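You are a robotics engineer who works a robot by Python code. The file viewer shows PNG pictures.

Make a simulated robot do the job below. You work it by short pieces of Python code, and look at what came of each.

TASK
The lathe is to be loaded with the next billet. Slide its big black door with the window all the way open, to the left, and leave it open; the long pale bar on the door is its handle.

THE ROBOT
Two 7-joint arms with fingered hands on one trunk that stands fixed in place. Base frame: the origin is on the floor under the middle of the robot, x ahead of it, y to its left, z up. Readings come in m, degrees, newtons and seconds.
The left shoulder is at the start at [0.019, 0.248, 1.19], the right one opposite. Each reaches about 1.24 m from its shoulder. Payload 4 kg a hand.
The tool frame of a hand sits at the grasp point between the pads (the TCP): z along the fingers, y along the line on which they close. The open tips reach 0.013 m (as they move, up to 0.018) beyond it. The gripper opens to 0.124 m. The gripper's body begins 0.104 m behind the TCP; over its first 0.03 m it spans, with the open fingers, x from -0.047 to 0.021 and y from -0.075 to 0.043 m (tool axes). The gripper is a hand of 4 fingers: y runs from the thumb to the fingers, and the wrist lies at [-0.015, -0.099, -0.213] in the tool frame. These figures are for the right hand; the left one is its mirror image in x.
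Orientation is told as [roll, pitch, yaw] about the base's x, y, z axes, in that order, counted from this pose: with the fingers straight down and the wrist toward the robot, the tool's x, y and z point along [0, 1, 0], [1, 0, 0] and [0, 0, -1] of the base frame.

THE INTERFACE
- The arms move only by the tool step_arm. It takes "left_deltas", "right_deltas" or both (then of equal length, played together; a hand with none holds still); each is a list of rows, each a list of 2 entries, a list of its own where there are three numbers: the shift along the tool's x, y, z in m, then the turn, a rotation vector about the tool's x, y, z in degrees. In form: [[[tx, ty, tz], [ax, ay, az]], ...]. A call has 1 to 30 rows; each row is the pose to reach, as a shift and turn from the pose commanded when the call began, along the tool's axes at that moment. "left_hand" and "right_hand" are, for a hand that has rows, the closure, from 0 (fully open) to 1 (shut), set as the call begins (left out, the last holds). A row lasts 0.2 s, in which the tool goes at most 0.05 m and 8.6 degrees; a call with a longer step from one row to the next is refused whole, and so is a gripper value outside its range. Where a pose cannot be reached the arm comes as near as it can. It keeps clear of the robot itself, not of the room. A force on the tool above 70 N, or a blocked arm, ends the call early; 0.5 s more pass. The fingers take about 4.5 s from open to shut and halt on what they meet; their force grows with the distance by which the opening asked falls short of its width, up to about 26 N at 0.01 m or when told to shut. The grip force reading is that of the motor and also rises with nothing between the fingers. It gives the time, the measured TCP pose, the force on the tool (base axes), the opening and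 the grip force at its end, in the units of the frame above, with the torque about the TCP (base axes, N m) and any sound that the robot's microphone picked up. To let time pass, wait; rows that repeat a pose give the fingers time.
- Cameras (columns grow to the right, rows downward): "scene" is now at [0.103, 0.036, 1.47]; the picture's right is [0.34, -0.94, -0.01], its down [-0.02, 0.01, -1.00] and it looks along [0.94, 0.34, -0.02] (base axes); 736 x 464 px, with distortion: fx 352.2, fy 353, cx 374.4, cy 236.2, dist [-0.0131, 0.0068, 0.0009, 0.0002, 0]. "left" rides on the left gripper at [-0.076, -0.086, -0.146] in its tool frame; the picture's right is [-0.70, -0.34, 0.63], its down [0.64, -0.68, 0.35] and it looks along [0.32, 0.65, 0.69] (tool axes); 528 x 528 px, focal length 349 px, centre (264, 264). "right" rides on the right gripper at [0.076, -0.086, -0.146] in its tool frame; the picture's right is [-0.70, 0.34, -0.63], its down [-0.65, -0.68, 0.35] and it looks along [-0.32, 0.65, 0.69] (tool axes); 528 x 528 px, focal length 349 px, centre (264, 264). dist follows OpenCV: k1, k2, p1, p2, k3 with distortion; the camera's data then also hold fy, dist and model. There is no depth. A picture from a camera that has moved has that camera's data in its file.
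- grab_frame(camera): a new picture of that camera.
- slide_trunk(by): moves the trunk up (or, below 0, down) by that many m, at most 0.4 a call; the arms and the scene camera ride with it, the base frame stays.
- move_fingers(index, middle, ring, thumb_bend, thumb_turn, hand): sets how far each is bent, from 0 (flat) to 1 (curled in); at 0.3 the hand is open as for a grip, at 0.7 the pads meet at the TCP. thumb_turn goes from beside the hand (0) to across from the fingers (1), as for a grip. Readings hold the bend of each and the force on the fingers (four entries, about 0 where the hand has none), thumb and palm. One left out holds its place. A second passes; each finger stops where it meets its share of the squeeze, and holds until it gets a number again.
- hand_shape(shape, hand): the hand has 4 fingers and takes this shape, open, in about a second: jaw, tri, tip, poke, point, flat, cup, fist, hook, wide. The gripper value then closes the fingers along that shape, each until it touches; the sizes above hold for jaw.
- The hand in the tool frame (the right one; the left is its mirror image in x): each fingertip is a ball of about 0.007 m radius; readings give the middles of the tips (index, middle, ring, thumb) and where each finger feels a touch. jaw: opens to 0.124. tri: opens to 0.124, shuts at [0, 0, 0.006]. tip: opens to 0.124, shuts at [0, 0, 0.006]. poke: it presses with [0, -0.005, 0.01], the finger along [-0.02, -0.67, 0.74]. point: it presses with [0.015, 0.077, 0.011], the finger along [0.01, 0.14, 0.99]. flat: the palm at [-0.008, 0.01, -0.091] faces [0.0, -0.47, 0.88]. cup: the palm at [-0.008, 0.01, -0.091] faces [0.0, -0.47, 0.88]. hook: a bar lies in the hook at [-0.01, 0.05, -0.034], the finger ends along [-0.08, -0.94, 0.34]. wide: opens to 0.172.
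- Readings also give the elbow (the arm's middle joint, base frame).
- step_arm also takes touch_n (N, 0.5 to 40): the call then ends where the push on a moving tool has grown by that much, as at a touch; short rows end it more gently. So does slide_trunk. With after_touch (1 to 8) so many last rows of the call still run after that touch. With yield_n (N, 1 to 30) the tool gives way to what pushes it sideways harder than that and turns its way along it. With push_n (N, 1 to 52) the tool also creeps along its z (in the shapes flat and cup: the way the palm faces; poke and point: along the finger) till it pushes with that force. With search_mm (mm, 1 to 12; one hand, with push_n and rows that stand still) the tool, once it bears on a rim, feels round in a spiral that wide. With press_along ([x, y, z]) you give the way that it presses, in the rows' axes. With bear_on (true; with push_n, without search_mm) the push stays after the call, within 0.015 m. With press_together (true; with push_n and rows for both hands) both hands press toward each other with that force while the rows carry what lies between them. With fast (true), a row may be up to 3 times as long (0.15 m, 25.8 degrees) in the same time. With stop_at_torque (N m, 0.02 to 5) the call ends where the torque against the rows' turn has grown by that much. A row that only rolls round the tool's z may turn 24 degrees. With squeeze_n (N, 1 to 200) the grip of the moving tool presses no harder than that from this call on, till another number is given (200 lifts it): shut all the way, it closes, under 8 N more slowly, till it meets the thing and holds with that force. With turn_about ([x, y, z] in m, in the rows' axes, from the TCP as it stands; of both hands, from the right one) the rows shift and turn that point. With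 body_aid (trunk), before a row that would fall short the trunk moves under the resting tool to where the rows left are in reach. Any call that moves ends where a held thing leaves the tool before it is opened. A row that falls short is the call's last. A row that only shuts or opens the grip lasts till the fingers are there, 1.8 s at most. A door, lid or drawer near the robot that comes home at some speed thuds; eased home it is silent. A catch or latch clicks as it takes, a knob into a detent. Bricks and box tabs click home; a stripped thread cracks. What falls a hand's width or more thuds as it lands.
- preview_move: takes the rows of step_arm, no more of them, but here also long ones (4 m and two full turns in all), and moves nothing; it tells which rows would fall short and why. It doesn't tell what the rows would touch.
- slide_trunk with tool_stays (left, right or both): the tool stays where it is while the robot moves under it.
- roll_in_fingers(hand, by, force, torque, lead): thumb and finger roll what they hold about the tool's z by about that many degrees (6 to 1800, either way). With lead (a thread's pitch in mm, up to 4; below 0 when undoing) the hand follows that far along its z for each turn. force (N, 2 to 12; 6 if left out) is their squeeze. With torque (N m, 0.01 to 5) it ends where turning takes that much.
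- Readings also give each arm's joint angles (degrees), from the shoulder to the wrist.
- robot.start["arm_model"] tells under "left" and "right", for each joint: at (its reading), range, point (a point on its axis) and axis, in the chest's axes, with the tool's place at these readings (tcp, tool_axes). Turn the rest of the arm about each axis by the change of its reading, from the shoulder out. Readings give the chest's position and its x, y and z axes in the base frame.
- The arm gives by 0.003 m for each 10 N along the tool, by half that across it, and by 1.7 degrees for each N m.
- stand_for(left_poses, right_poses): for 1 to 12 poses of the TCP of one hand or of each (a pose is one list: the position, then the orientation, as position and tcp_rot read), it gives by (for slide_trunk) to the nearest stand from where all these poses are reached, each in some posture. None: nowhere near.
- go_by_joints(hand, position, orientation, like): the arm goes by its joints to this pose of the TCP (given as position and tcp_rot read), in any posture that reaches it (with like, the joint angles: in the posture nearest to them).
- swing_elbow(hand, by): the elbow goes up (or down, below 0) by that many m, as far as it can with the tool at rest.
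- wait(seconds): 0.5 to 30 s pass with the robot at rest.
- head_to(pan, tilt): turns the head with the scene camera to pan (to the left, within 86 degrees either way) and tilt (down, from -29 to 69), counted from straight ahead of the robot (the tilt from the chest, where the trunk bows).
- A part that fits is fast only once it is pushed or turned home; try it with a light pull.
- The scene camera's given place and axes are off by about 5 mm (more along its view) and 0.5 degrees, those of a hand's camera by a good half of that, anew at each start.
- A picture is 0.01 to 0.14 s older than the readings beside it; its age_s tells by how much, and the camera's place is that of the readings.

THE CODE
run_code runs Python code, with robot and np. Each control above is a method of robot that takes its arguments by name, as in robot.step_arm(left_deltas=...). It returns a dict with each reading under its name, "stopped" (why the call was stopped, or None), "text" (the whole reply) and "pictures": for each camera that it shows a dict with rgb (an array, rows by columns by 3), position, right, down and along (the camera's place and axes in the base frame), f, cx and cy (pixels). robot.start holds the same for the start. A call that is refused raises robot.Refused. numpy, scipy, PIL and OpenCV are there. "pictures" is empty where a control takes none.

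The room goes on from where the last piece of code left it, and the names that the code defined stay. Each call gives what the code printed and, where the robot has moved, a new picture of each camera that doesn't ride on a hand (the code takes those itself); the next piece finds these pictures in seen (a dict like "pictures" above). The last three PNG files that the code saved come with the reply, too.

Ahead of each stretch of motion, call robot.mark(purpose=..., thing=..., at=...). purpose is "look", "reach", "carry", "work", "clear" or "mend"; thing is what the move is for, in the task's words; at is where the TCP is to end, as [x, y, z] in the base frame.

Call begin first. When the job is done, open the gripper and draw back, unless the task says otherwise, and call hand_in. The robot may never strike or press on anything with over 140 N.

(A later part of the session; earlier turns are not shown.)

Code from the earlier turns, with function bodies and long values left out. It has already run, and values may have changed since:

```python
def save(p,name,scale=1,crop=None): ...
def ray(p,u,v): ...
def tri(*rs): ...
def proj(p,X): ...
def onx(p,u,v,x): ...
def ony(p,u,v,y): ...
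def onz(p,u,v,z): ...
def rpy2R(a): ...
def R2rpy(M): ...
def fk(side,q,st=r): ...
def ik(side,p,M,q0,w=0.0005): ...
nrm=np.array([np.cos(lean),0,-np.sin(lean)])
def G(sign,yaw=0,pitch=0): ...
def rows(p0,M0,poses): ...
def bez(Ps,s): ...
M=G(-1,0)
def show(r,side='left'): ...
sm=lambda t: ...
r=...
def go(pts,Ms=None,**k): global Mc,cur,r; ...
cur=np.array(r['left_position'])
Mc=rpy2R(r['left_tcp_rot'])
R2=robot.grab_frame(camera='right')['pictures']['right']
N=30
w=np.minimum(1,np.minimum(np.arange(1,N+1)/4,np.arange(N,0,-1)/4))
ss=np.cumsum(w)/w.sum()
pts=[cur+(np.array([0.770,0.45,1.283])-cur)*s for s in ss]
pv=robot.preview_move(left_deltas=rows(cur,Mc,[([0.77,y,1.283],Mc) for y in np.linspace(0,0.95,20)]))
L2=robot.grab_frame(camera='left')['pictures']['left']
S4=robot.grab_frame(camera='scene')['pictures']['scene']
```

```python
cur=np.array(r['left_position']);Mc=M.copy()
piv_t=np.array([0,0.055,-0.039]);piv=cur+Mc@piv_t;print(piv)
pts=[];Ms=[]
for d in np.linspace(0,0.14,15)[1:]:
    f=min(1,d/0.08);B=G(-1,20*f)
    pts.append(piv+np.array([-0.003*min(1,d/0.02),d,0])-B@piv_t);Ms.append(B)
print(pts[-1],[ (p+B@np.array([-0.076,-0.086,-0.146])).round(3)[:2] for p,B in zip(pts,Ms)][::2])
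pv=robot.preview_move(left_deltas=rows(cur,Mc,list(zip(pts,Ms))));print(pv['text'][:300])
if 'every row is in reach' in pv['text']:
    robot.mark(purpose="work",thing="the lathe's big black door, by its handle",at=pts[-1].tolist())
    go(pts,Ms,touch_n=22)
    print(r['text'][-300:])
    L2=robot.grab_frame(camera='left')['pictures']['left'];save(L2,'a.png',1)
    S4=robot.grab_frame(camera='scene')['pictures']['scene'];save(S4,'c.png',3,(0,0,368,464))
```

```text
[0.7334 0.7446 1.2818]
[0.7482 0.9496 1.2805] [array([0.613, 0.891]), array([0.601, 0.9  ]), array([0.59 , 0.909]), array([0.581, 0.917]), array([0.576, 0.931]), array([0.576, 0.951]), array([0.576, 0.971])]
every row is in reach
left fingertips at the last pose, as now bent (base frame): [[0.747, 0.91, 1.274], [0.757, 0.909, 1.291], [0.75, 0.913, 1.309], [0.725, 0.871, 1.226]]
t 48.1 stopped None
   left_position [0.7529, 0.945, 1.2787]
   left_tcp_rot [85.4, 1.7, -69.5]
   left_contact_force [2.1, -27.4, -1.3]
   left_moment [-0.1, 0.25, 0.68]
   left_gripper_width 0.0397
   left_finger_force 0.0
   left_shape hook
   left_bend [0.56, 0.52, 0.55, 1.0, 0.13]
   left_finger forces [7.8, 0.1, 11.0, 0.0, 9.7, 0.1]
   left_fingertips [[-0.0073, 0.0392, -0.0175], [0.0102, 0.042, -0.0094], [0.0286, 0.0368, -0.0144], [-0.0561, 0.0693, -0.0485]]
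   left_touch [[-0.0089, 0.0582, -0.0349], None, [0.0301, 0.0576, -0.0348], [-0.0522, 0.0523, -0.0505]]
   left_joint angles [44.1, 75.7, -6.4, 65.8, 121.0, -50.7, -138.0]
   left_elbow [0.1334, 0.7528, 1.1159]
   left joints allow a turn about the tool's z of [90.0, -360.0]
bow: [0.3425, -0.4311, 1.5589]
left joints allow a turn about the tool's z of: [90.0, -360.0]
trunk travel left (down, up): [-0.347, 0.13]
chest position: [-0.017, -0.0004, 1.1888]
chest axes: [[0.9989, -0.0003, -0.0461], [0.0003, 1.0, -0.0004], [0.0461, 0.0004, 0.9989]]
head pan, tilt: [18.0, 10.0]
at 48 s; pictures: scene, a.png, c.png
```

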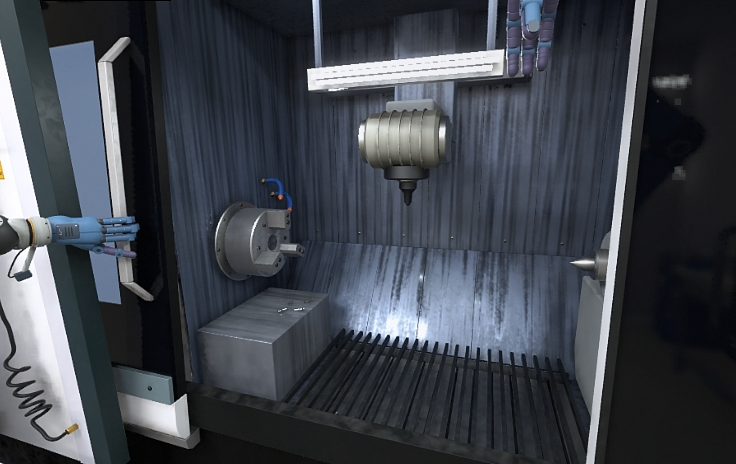

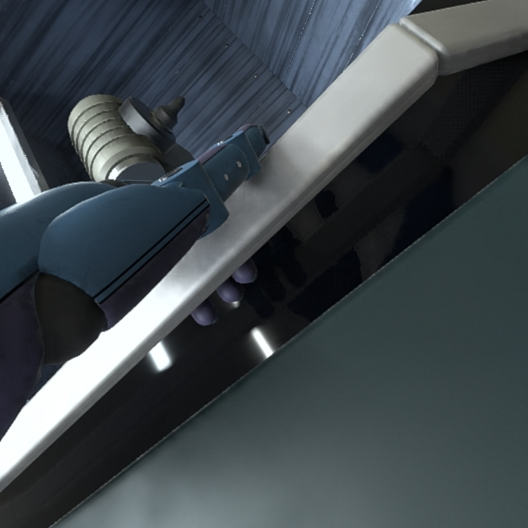

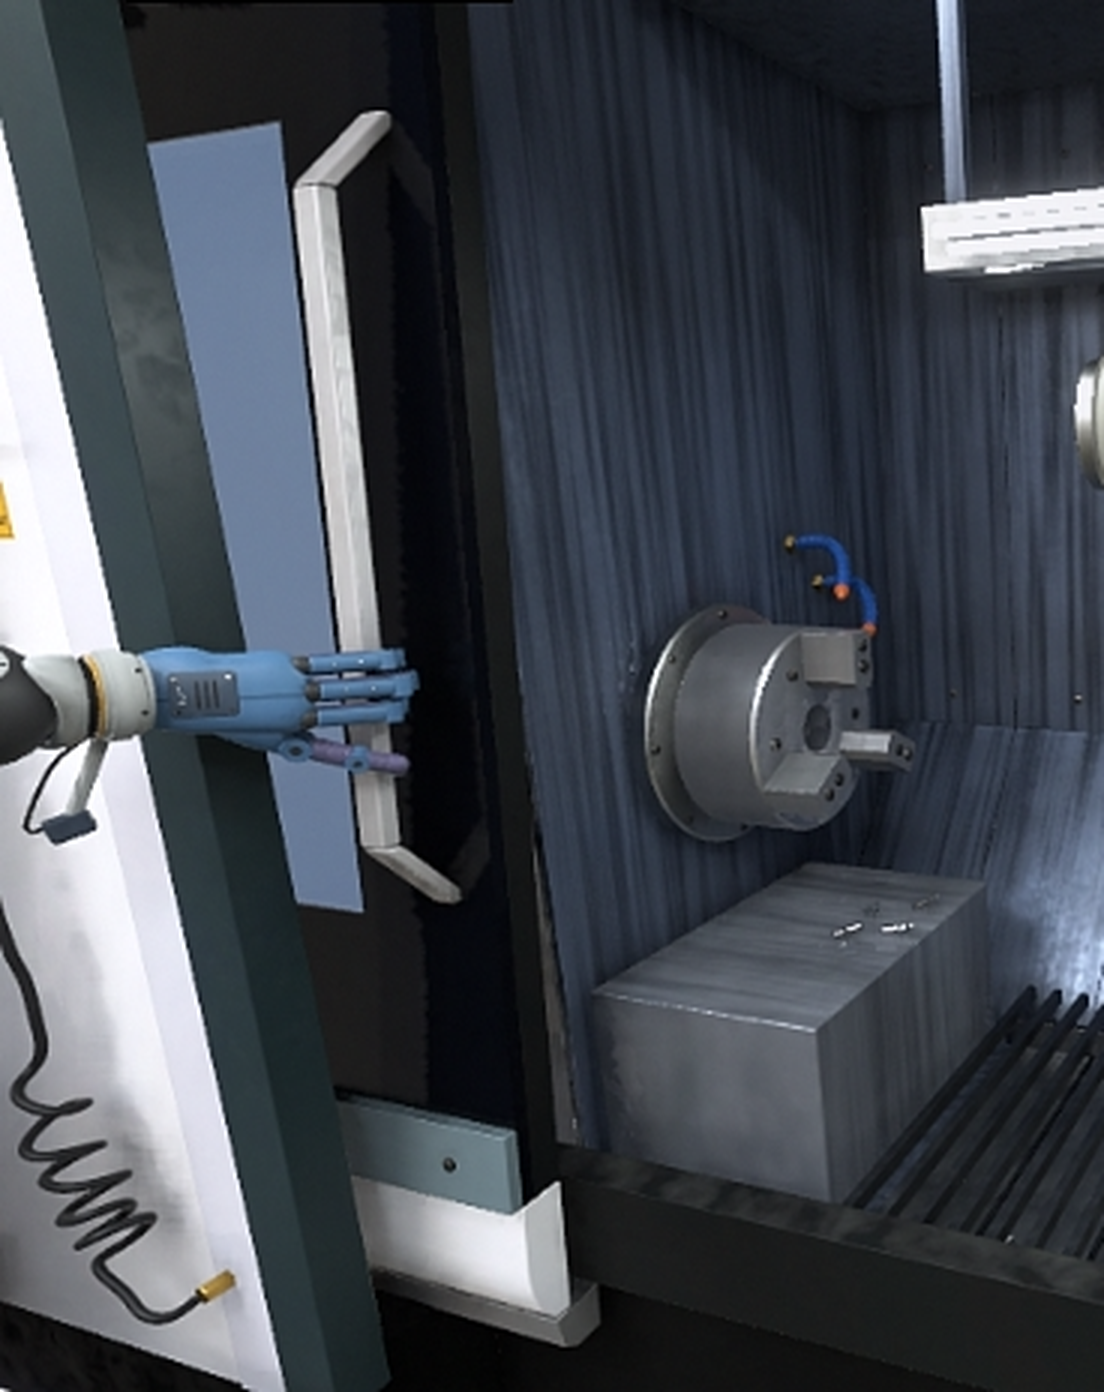

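```python
print(L2['position'])
for u,v in [(50,527),(272,358),(527,155)]: print(ony(L2,u,v,0.972),onx(L2,u,v,0.69),onx(L2,u,v,0.655))
print('handle',onx(S4,398/3,846/3,0.717),'win BR',onx(S4,363/3,912/3,0.777))
print('pillar corner',[onx(S4,u/3,v/3,0.655) for u,v in [(205,790),(45,0),(325,1380)]])
p=np.array(r['left_position']);B=rpy2R(r['left_tcp_rot'])
for t in ([0,-0.047,-0.145],[0,-0.047,-0.11],[0,-0.085,-0.13],[0,-0.02,-0.095],[-0.076,-0.086,-0.146]): print(t,p+B@np.array(t))
im=np.clip((L2['rgb']/255.)**0.6*255,0,255); save({'rgb':im},'a.png',2)
```

```text
[0.5807 0.9742 1.2171]
[0.5942 0.972  1.2382] [0.69   0.9563 1.3882] [0.655  0.9621 1.3334]
[0.5947 0.972  1.223 ] [0.69   0.9571 1.2629] [0.655  0.9626 1.2482]
[0.5937 0.972  1.2114] [0.69   0.9557 1.1695] [0.655  0.9617 1.1847]
handle [0.717  0.8748 1.1555] win BR [0.777  1.0194 1.0538]
pillar corner [array([0.655 , 0.9954, 1.2132]), array([0.655, 0.988, 1.783]), array([0.655 , 1.0008, 0.6421])]
[0, -0.047, -0.145] [0.6012 0.9381 1.2917]
[0, -0.047, -0.11] [0.6338 0.9504 1.2889]
[0, -0.085, -0.13] [0.6019 0.9789 1.2916]
[0, -0.02, -0.095] [0.6573 0.9304 1.2869]
[-0.076, -0.086, -0.146] [0.5801 0.9742 1.2172]
at 48 s; pictures: a.png
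```

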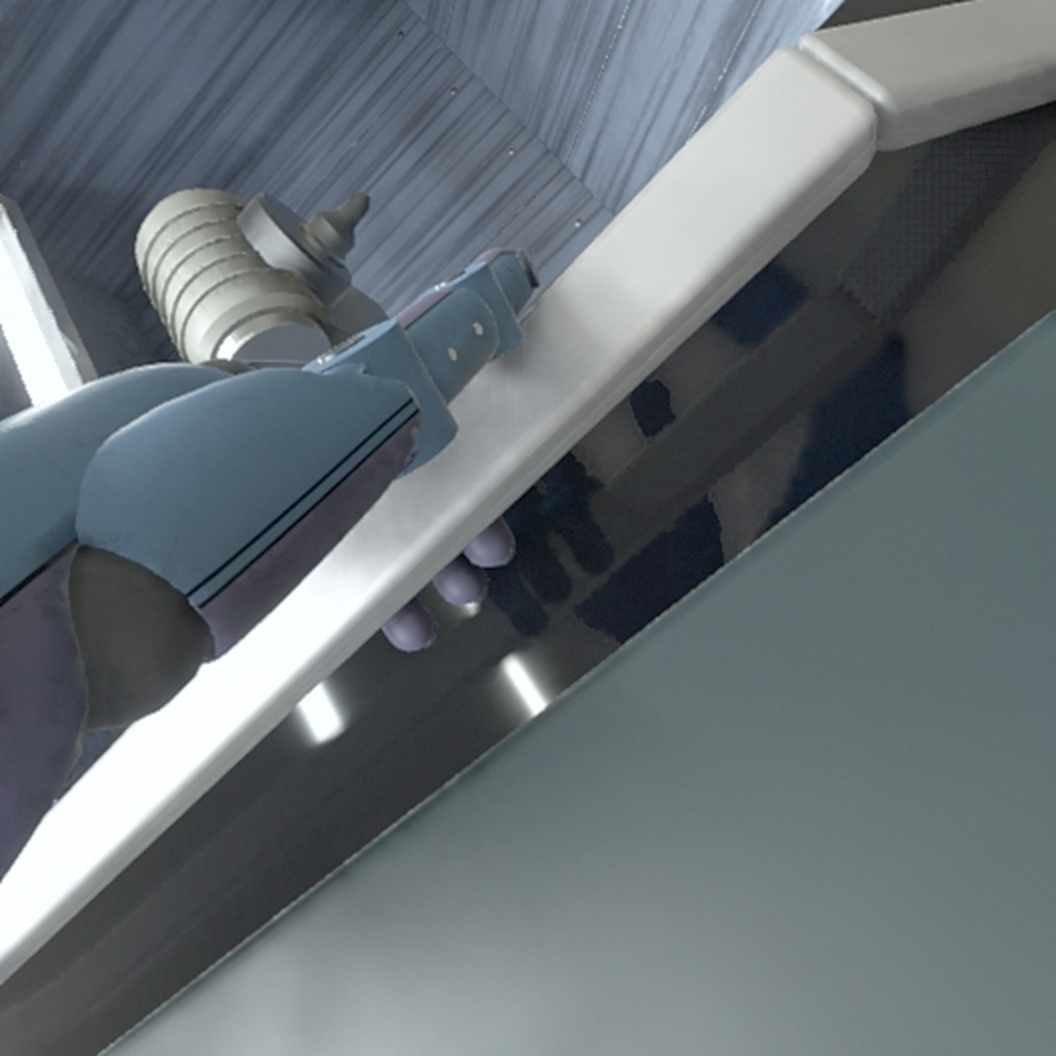

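```python
robot.mark(purpose="work",thing="the lathe's big black door, by its handle",at=(cur+[0,0.015,0]).tolist())
go([cur+np.array([0,d,0]) for d in np.linspace(0,0.015,7)[1:]],touch_n=14)
print(r['text'][:300])
L3=robot.grab_frame(camera='left')['pictures']['left'];save(L3,'a.png',1)
S5=robot.grab_frame(camera='scene')['pictures']['scene'];save(S5,'c.png',3,(0,0,368,464))
def winedge(p):
    g=p['rgb'][:,:,2].astype(float);out=[]
    for v in (80,110,140,170,280,290):
        u0=int(94+(v-41)*27/263);seg=g[v,u0-8:u0+4]
        d=-np.diff(seg);i=int(np.argmax(d));w=np.clip(d[max(i-1,0):i+2],0,None);u=u0-8+0.5+(np.arange(max(i-1,0),max(i-1,0)+len(w))*w).sum()/w.sum()
        o,dd=ray(p,u,v);t=(np.array([0.777,0,1.055])-o)@nrm/(dd@nrm);out.append((o+t*dd)[1])
    return np.array(out)
print(winedge(S4),winedge(S5))
```

```text
t 49.5 stopped stopped in row 5 (left hand): the force on the tool changed by as much as was asked; the commanded pose now lies on the row's line, as far along as the tool got
   left_position [0.7528, 0.9426, 1.2785]
   left_tcp_rot [84.2, 1.3, -68.7]
   left_contact_force [2.7, -21.0, 4.7]
   left_moment [-0.28, 0.48, 0.56]
   left_gripper_width 0.0395
   left_finger_force 0.0
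   left_shape hook
   left_bend [0.58, 0.52, 0.58, 1.0, 0.15]
   left_finger forces [7.5, 0.0, 9.5, 0.0, 7.2, 0.0]
   left_fingertips [[-0.0066, 0.0376, -0.0168], [0.0102, 0.042, -0.0094], [0.028, 0.0334, -0.0162], [-0.0573, 0.0672, -0.0464]]
   left_touch [[-0.0098, 0.0561, -0.0336], None, [0.0297, 0.0566, -0.0355], [-0.0526, 0.0498, -0.0502]]
   left_joint angles [43.9, 76.2, -6.8, 66.9, 119.7, -49.8, -135.3]
   left_elbow [0.1286, 0.7506, 1.119]
   left joints allow a turn about the tool's z of [90.0, -360.0]
time_s: 49.5
left_position: [0.7528, 0.9426, 1.2785]
left_tcp_rot: [84.2, 1.3, -68.7]
left_contact_force: [2.7, -21.0, 4.7]
left_moment: [-0.28, 0.48, 0.56]
left_gripper_width: 0.0395
left_finger_force: 0.0
left_shape: hook
left_bend: [0.58, 0.52, 0.58, 1.0, 0.15]
left_finger forces: [7.5, 0.0, 9.5,
[1.027  1.0259 1.0252 1.025  1.0224 1.0212] [1.0265 1.0253 1.0249 1.0243 1.0205 1.0203]
at 50 s; pictures: scene, a.png, c.png
```

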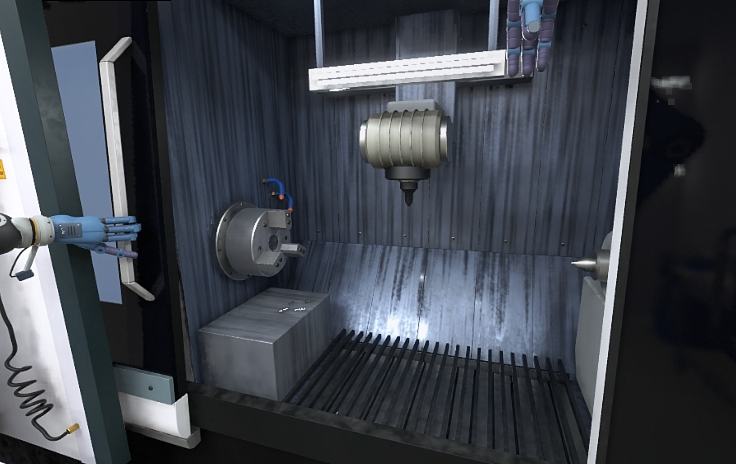

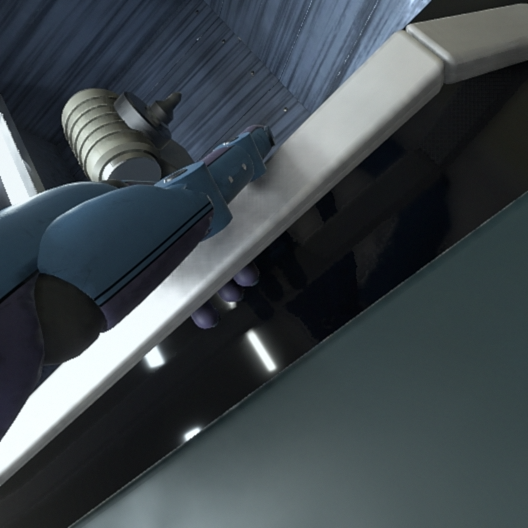

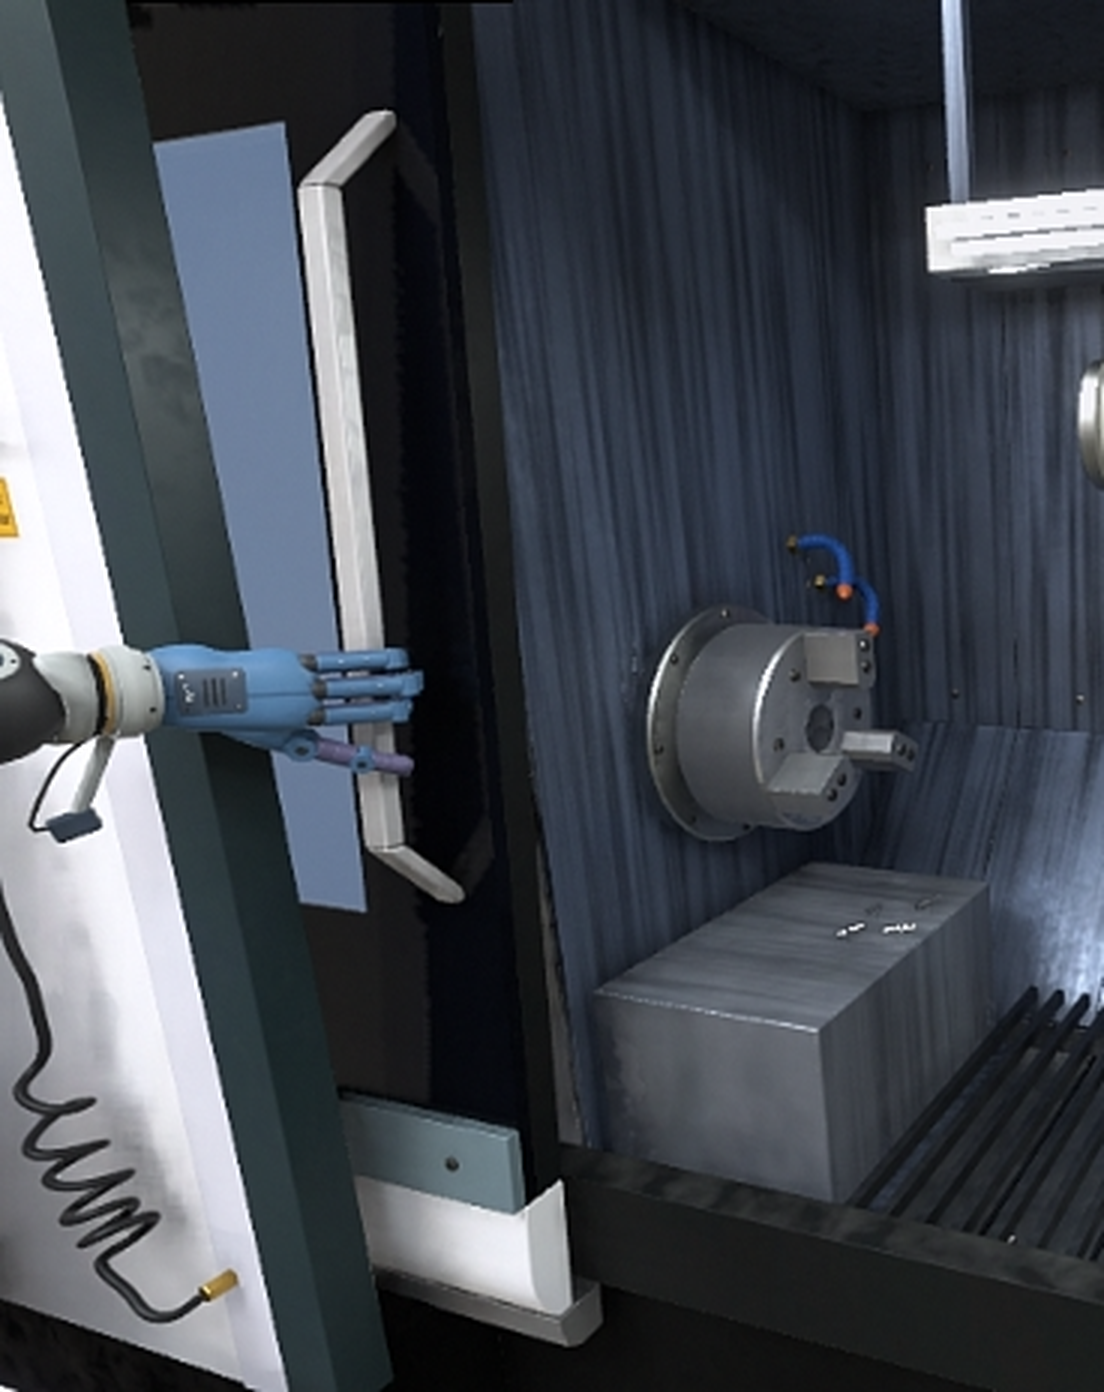

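```python
offs=[[0.001,-0.005],[0.003,-0.015],[0.004,-0.029],[0.004,-0.044],[0.0,-0.057],[-0.012,-0.067],[-0.032,-0.076],[-0.058,-0.086],[-0.085,-0.097],[-0.108,-0.107],[-0.123,-0.114],[-0.13,-0.117]]
pts=[cur+np.array([a,b,0]) for a,b in offs]
pv=robot.preview_move(left_deltas=rows(cur,Mc,[(p,Mc) for p in pts]));print(pv['text'][:200])
if 'every row is in reach' in pv['text']:
    robot.mark(purpose="clear",thing="the door's handle (long pale bar)",at=pts[-1].tolist())
    go(pts)
    S6=robot.grab_frame(camera='scene')['pictures']['scene'];print(winedge(S6))
    r=robot.wait(seconds=2)
    S7=robot.grab_frame(camera='scene')['pictures']['scene'];print(winedge(S7));save(S7,'c.png',2)
    L3=robot.grab_frame(camera='left')['pictures']['left'];save(L3,'a.png',1)
```

```text
every row is in reach
left fingertips at the last pose, as now bent (base frame): [[0.618, 0.79, 1.269], [0.628, 0.788, 1.285], [0.62, 0.793, 1.304], [0.597, 0.75, 1.22]]
t 53.2 stopped None
   left_position [0.6219, 0.83, 1.275]
   left_tcp_rot [85.0, 1.4, -69.3]
   left_contact_force [-1.4, 0.8, 0.5]
   left_moment [0.0, -0.02, 0.0]
   left_gripper_width 0.04
   left_finger_force 0.0
   left_shape hook
   left_bend [0.57, 0.52, 0.57, 1.0, 0.13]
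   left_finger forces [0.1, 0.0, 0.0, 0.1, 0.0, 0.1]
   left_fingertips [[-0.0075, 0.0381, -0.0173], [0.0102, 0.042, -0.0094], [0.0269, 0.0356, -0.0155], [-0.0581, 0.0699, -0.0467]]
   left_joint angles [-1.4, 66.7, 46.3, 98.3, 101.9, -53.1, -114.4]
   left_elbow [0.0304, 0.7372, 1.0077]
   left joints allow a turn about the tool's z of [120.0, -60.0]
[1.0269 1.0262 1.0252 1.025  1.0219 1.0203]
[1.0269 1.0264 1.0252 1.025  1.0219 1.0209]
at 55 s; pictures: scene, c.png, a.png
```

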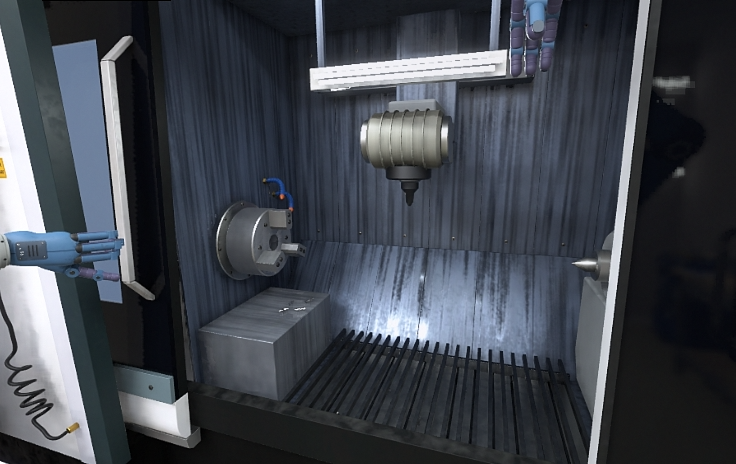

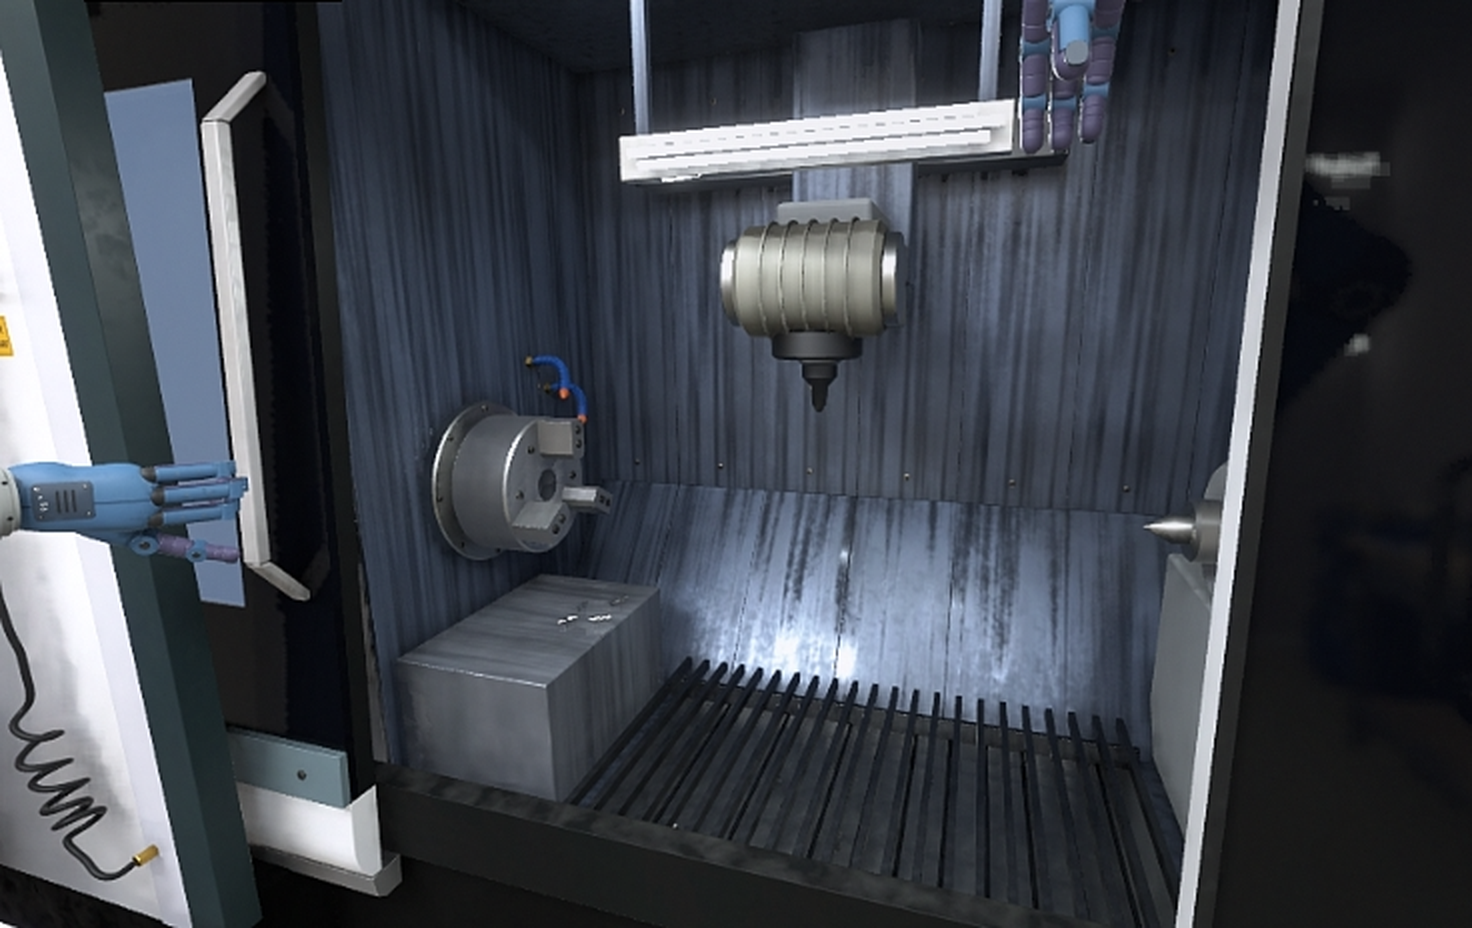

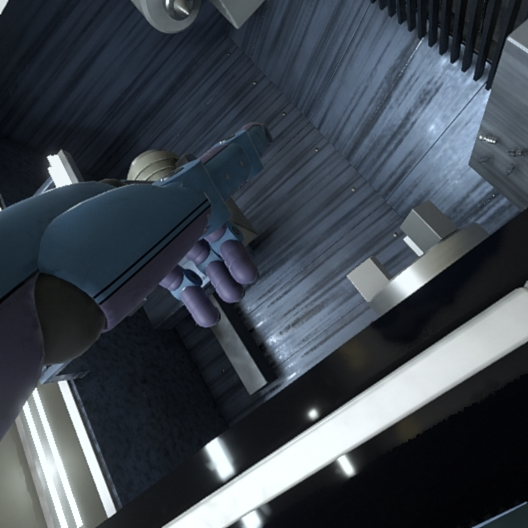

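Request:
hand_in()

```text
Handed in.
```

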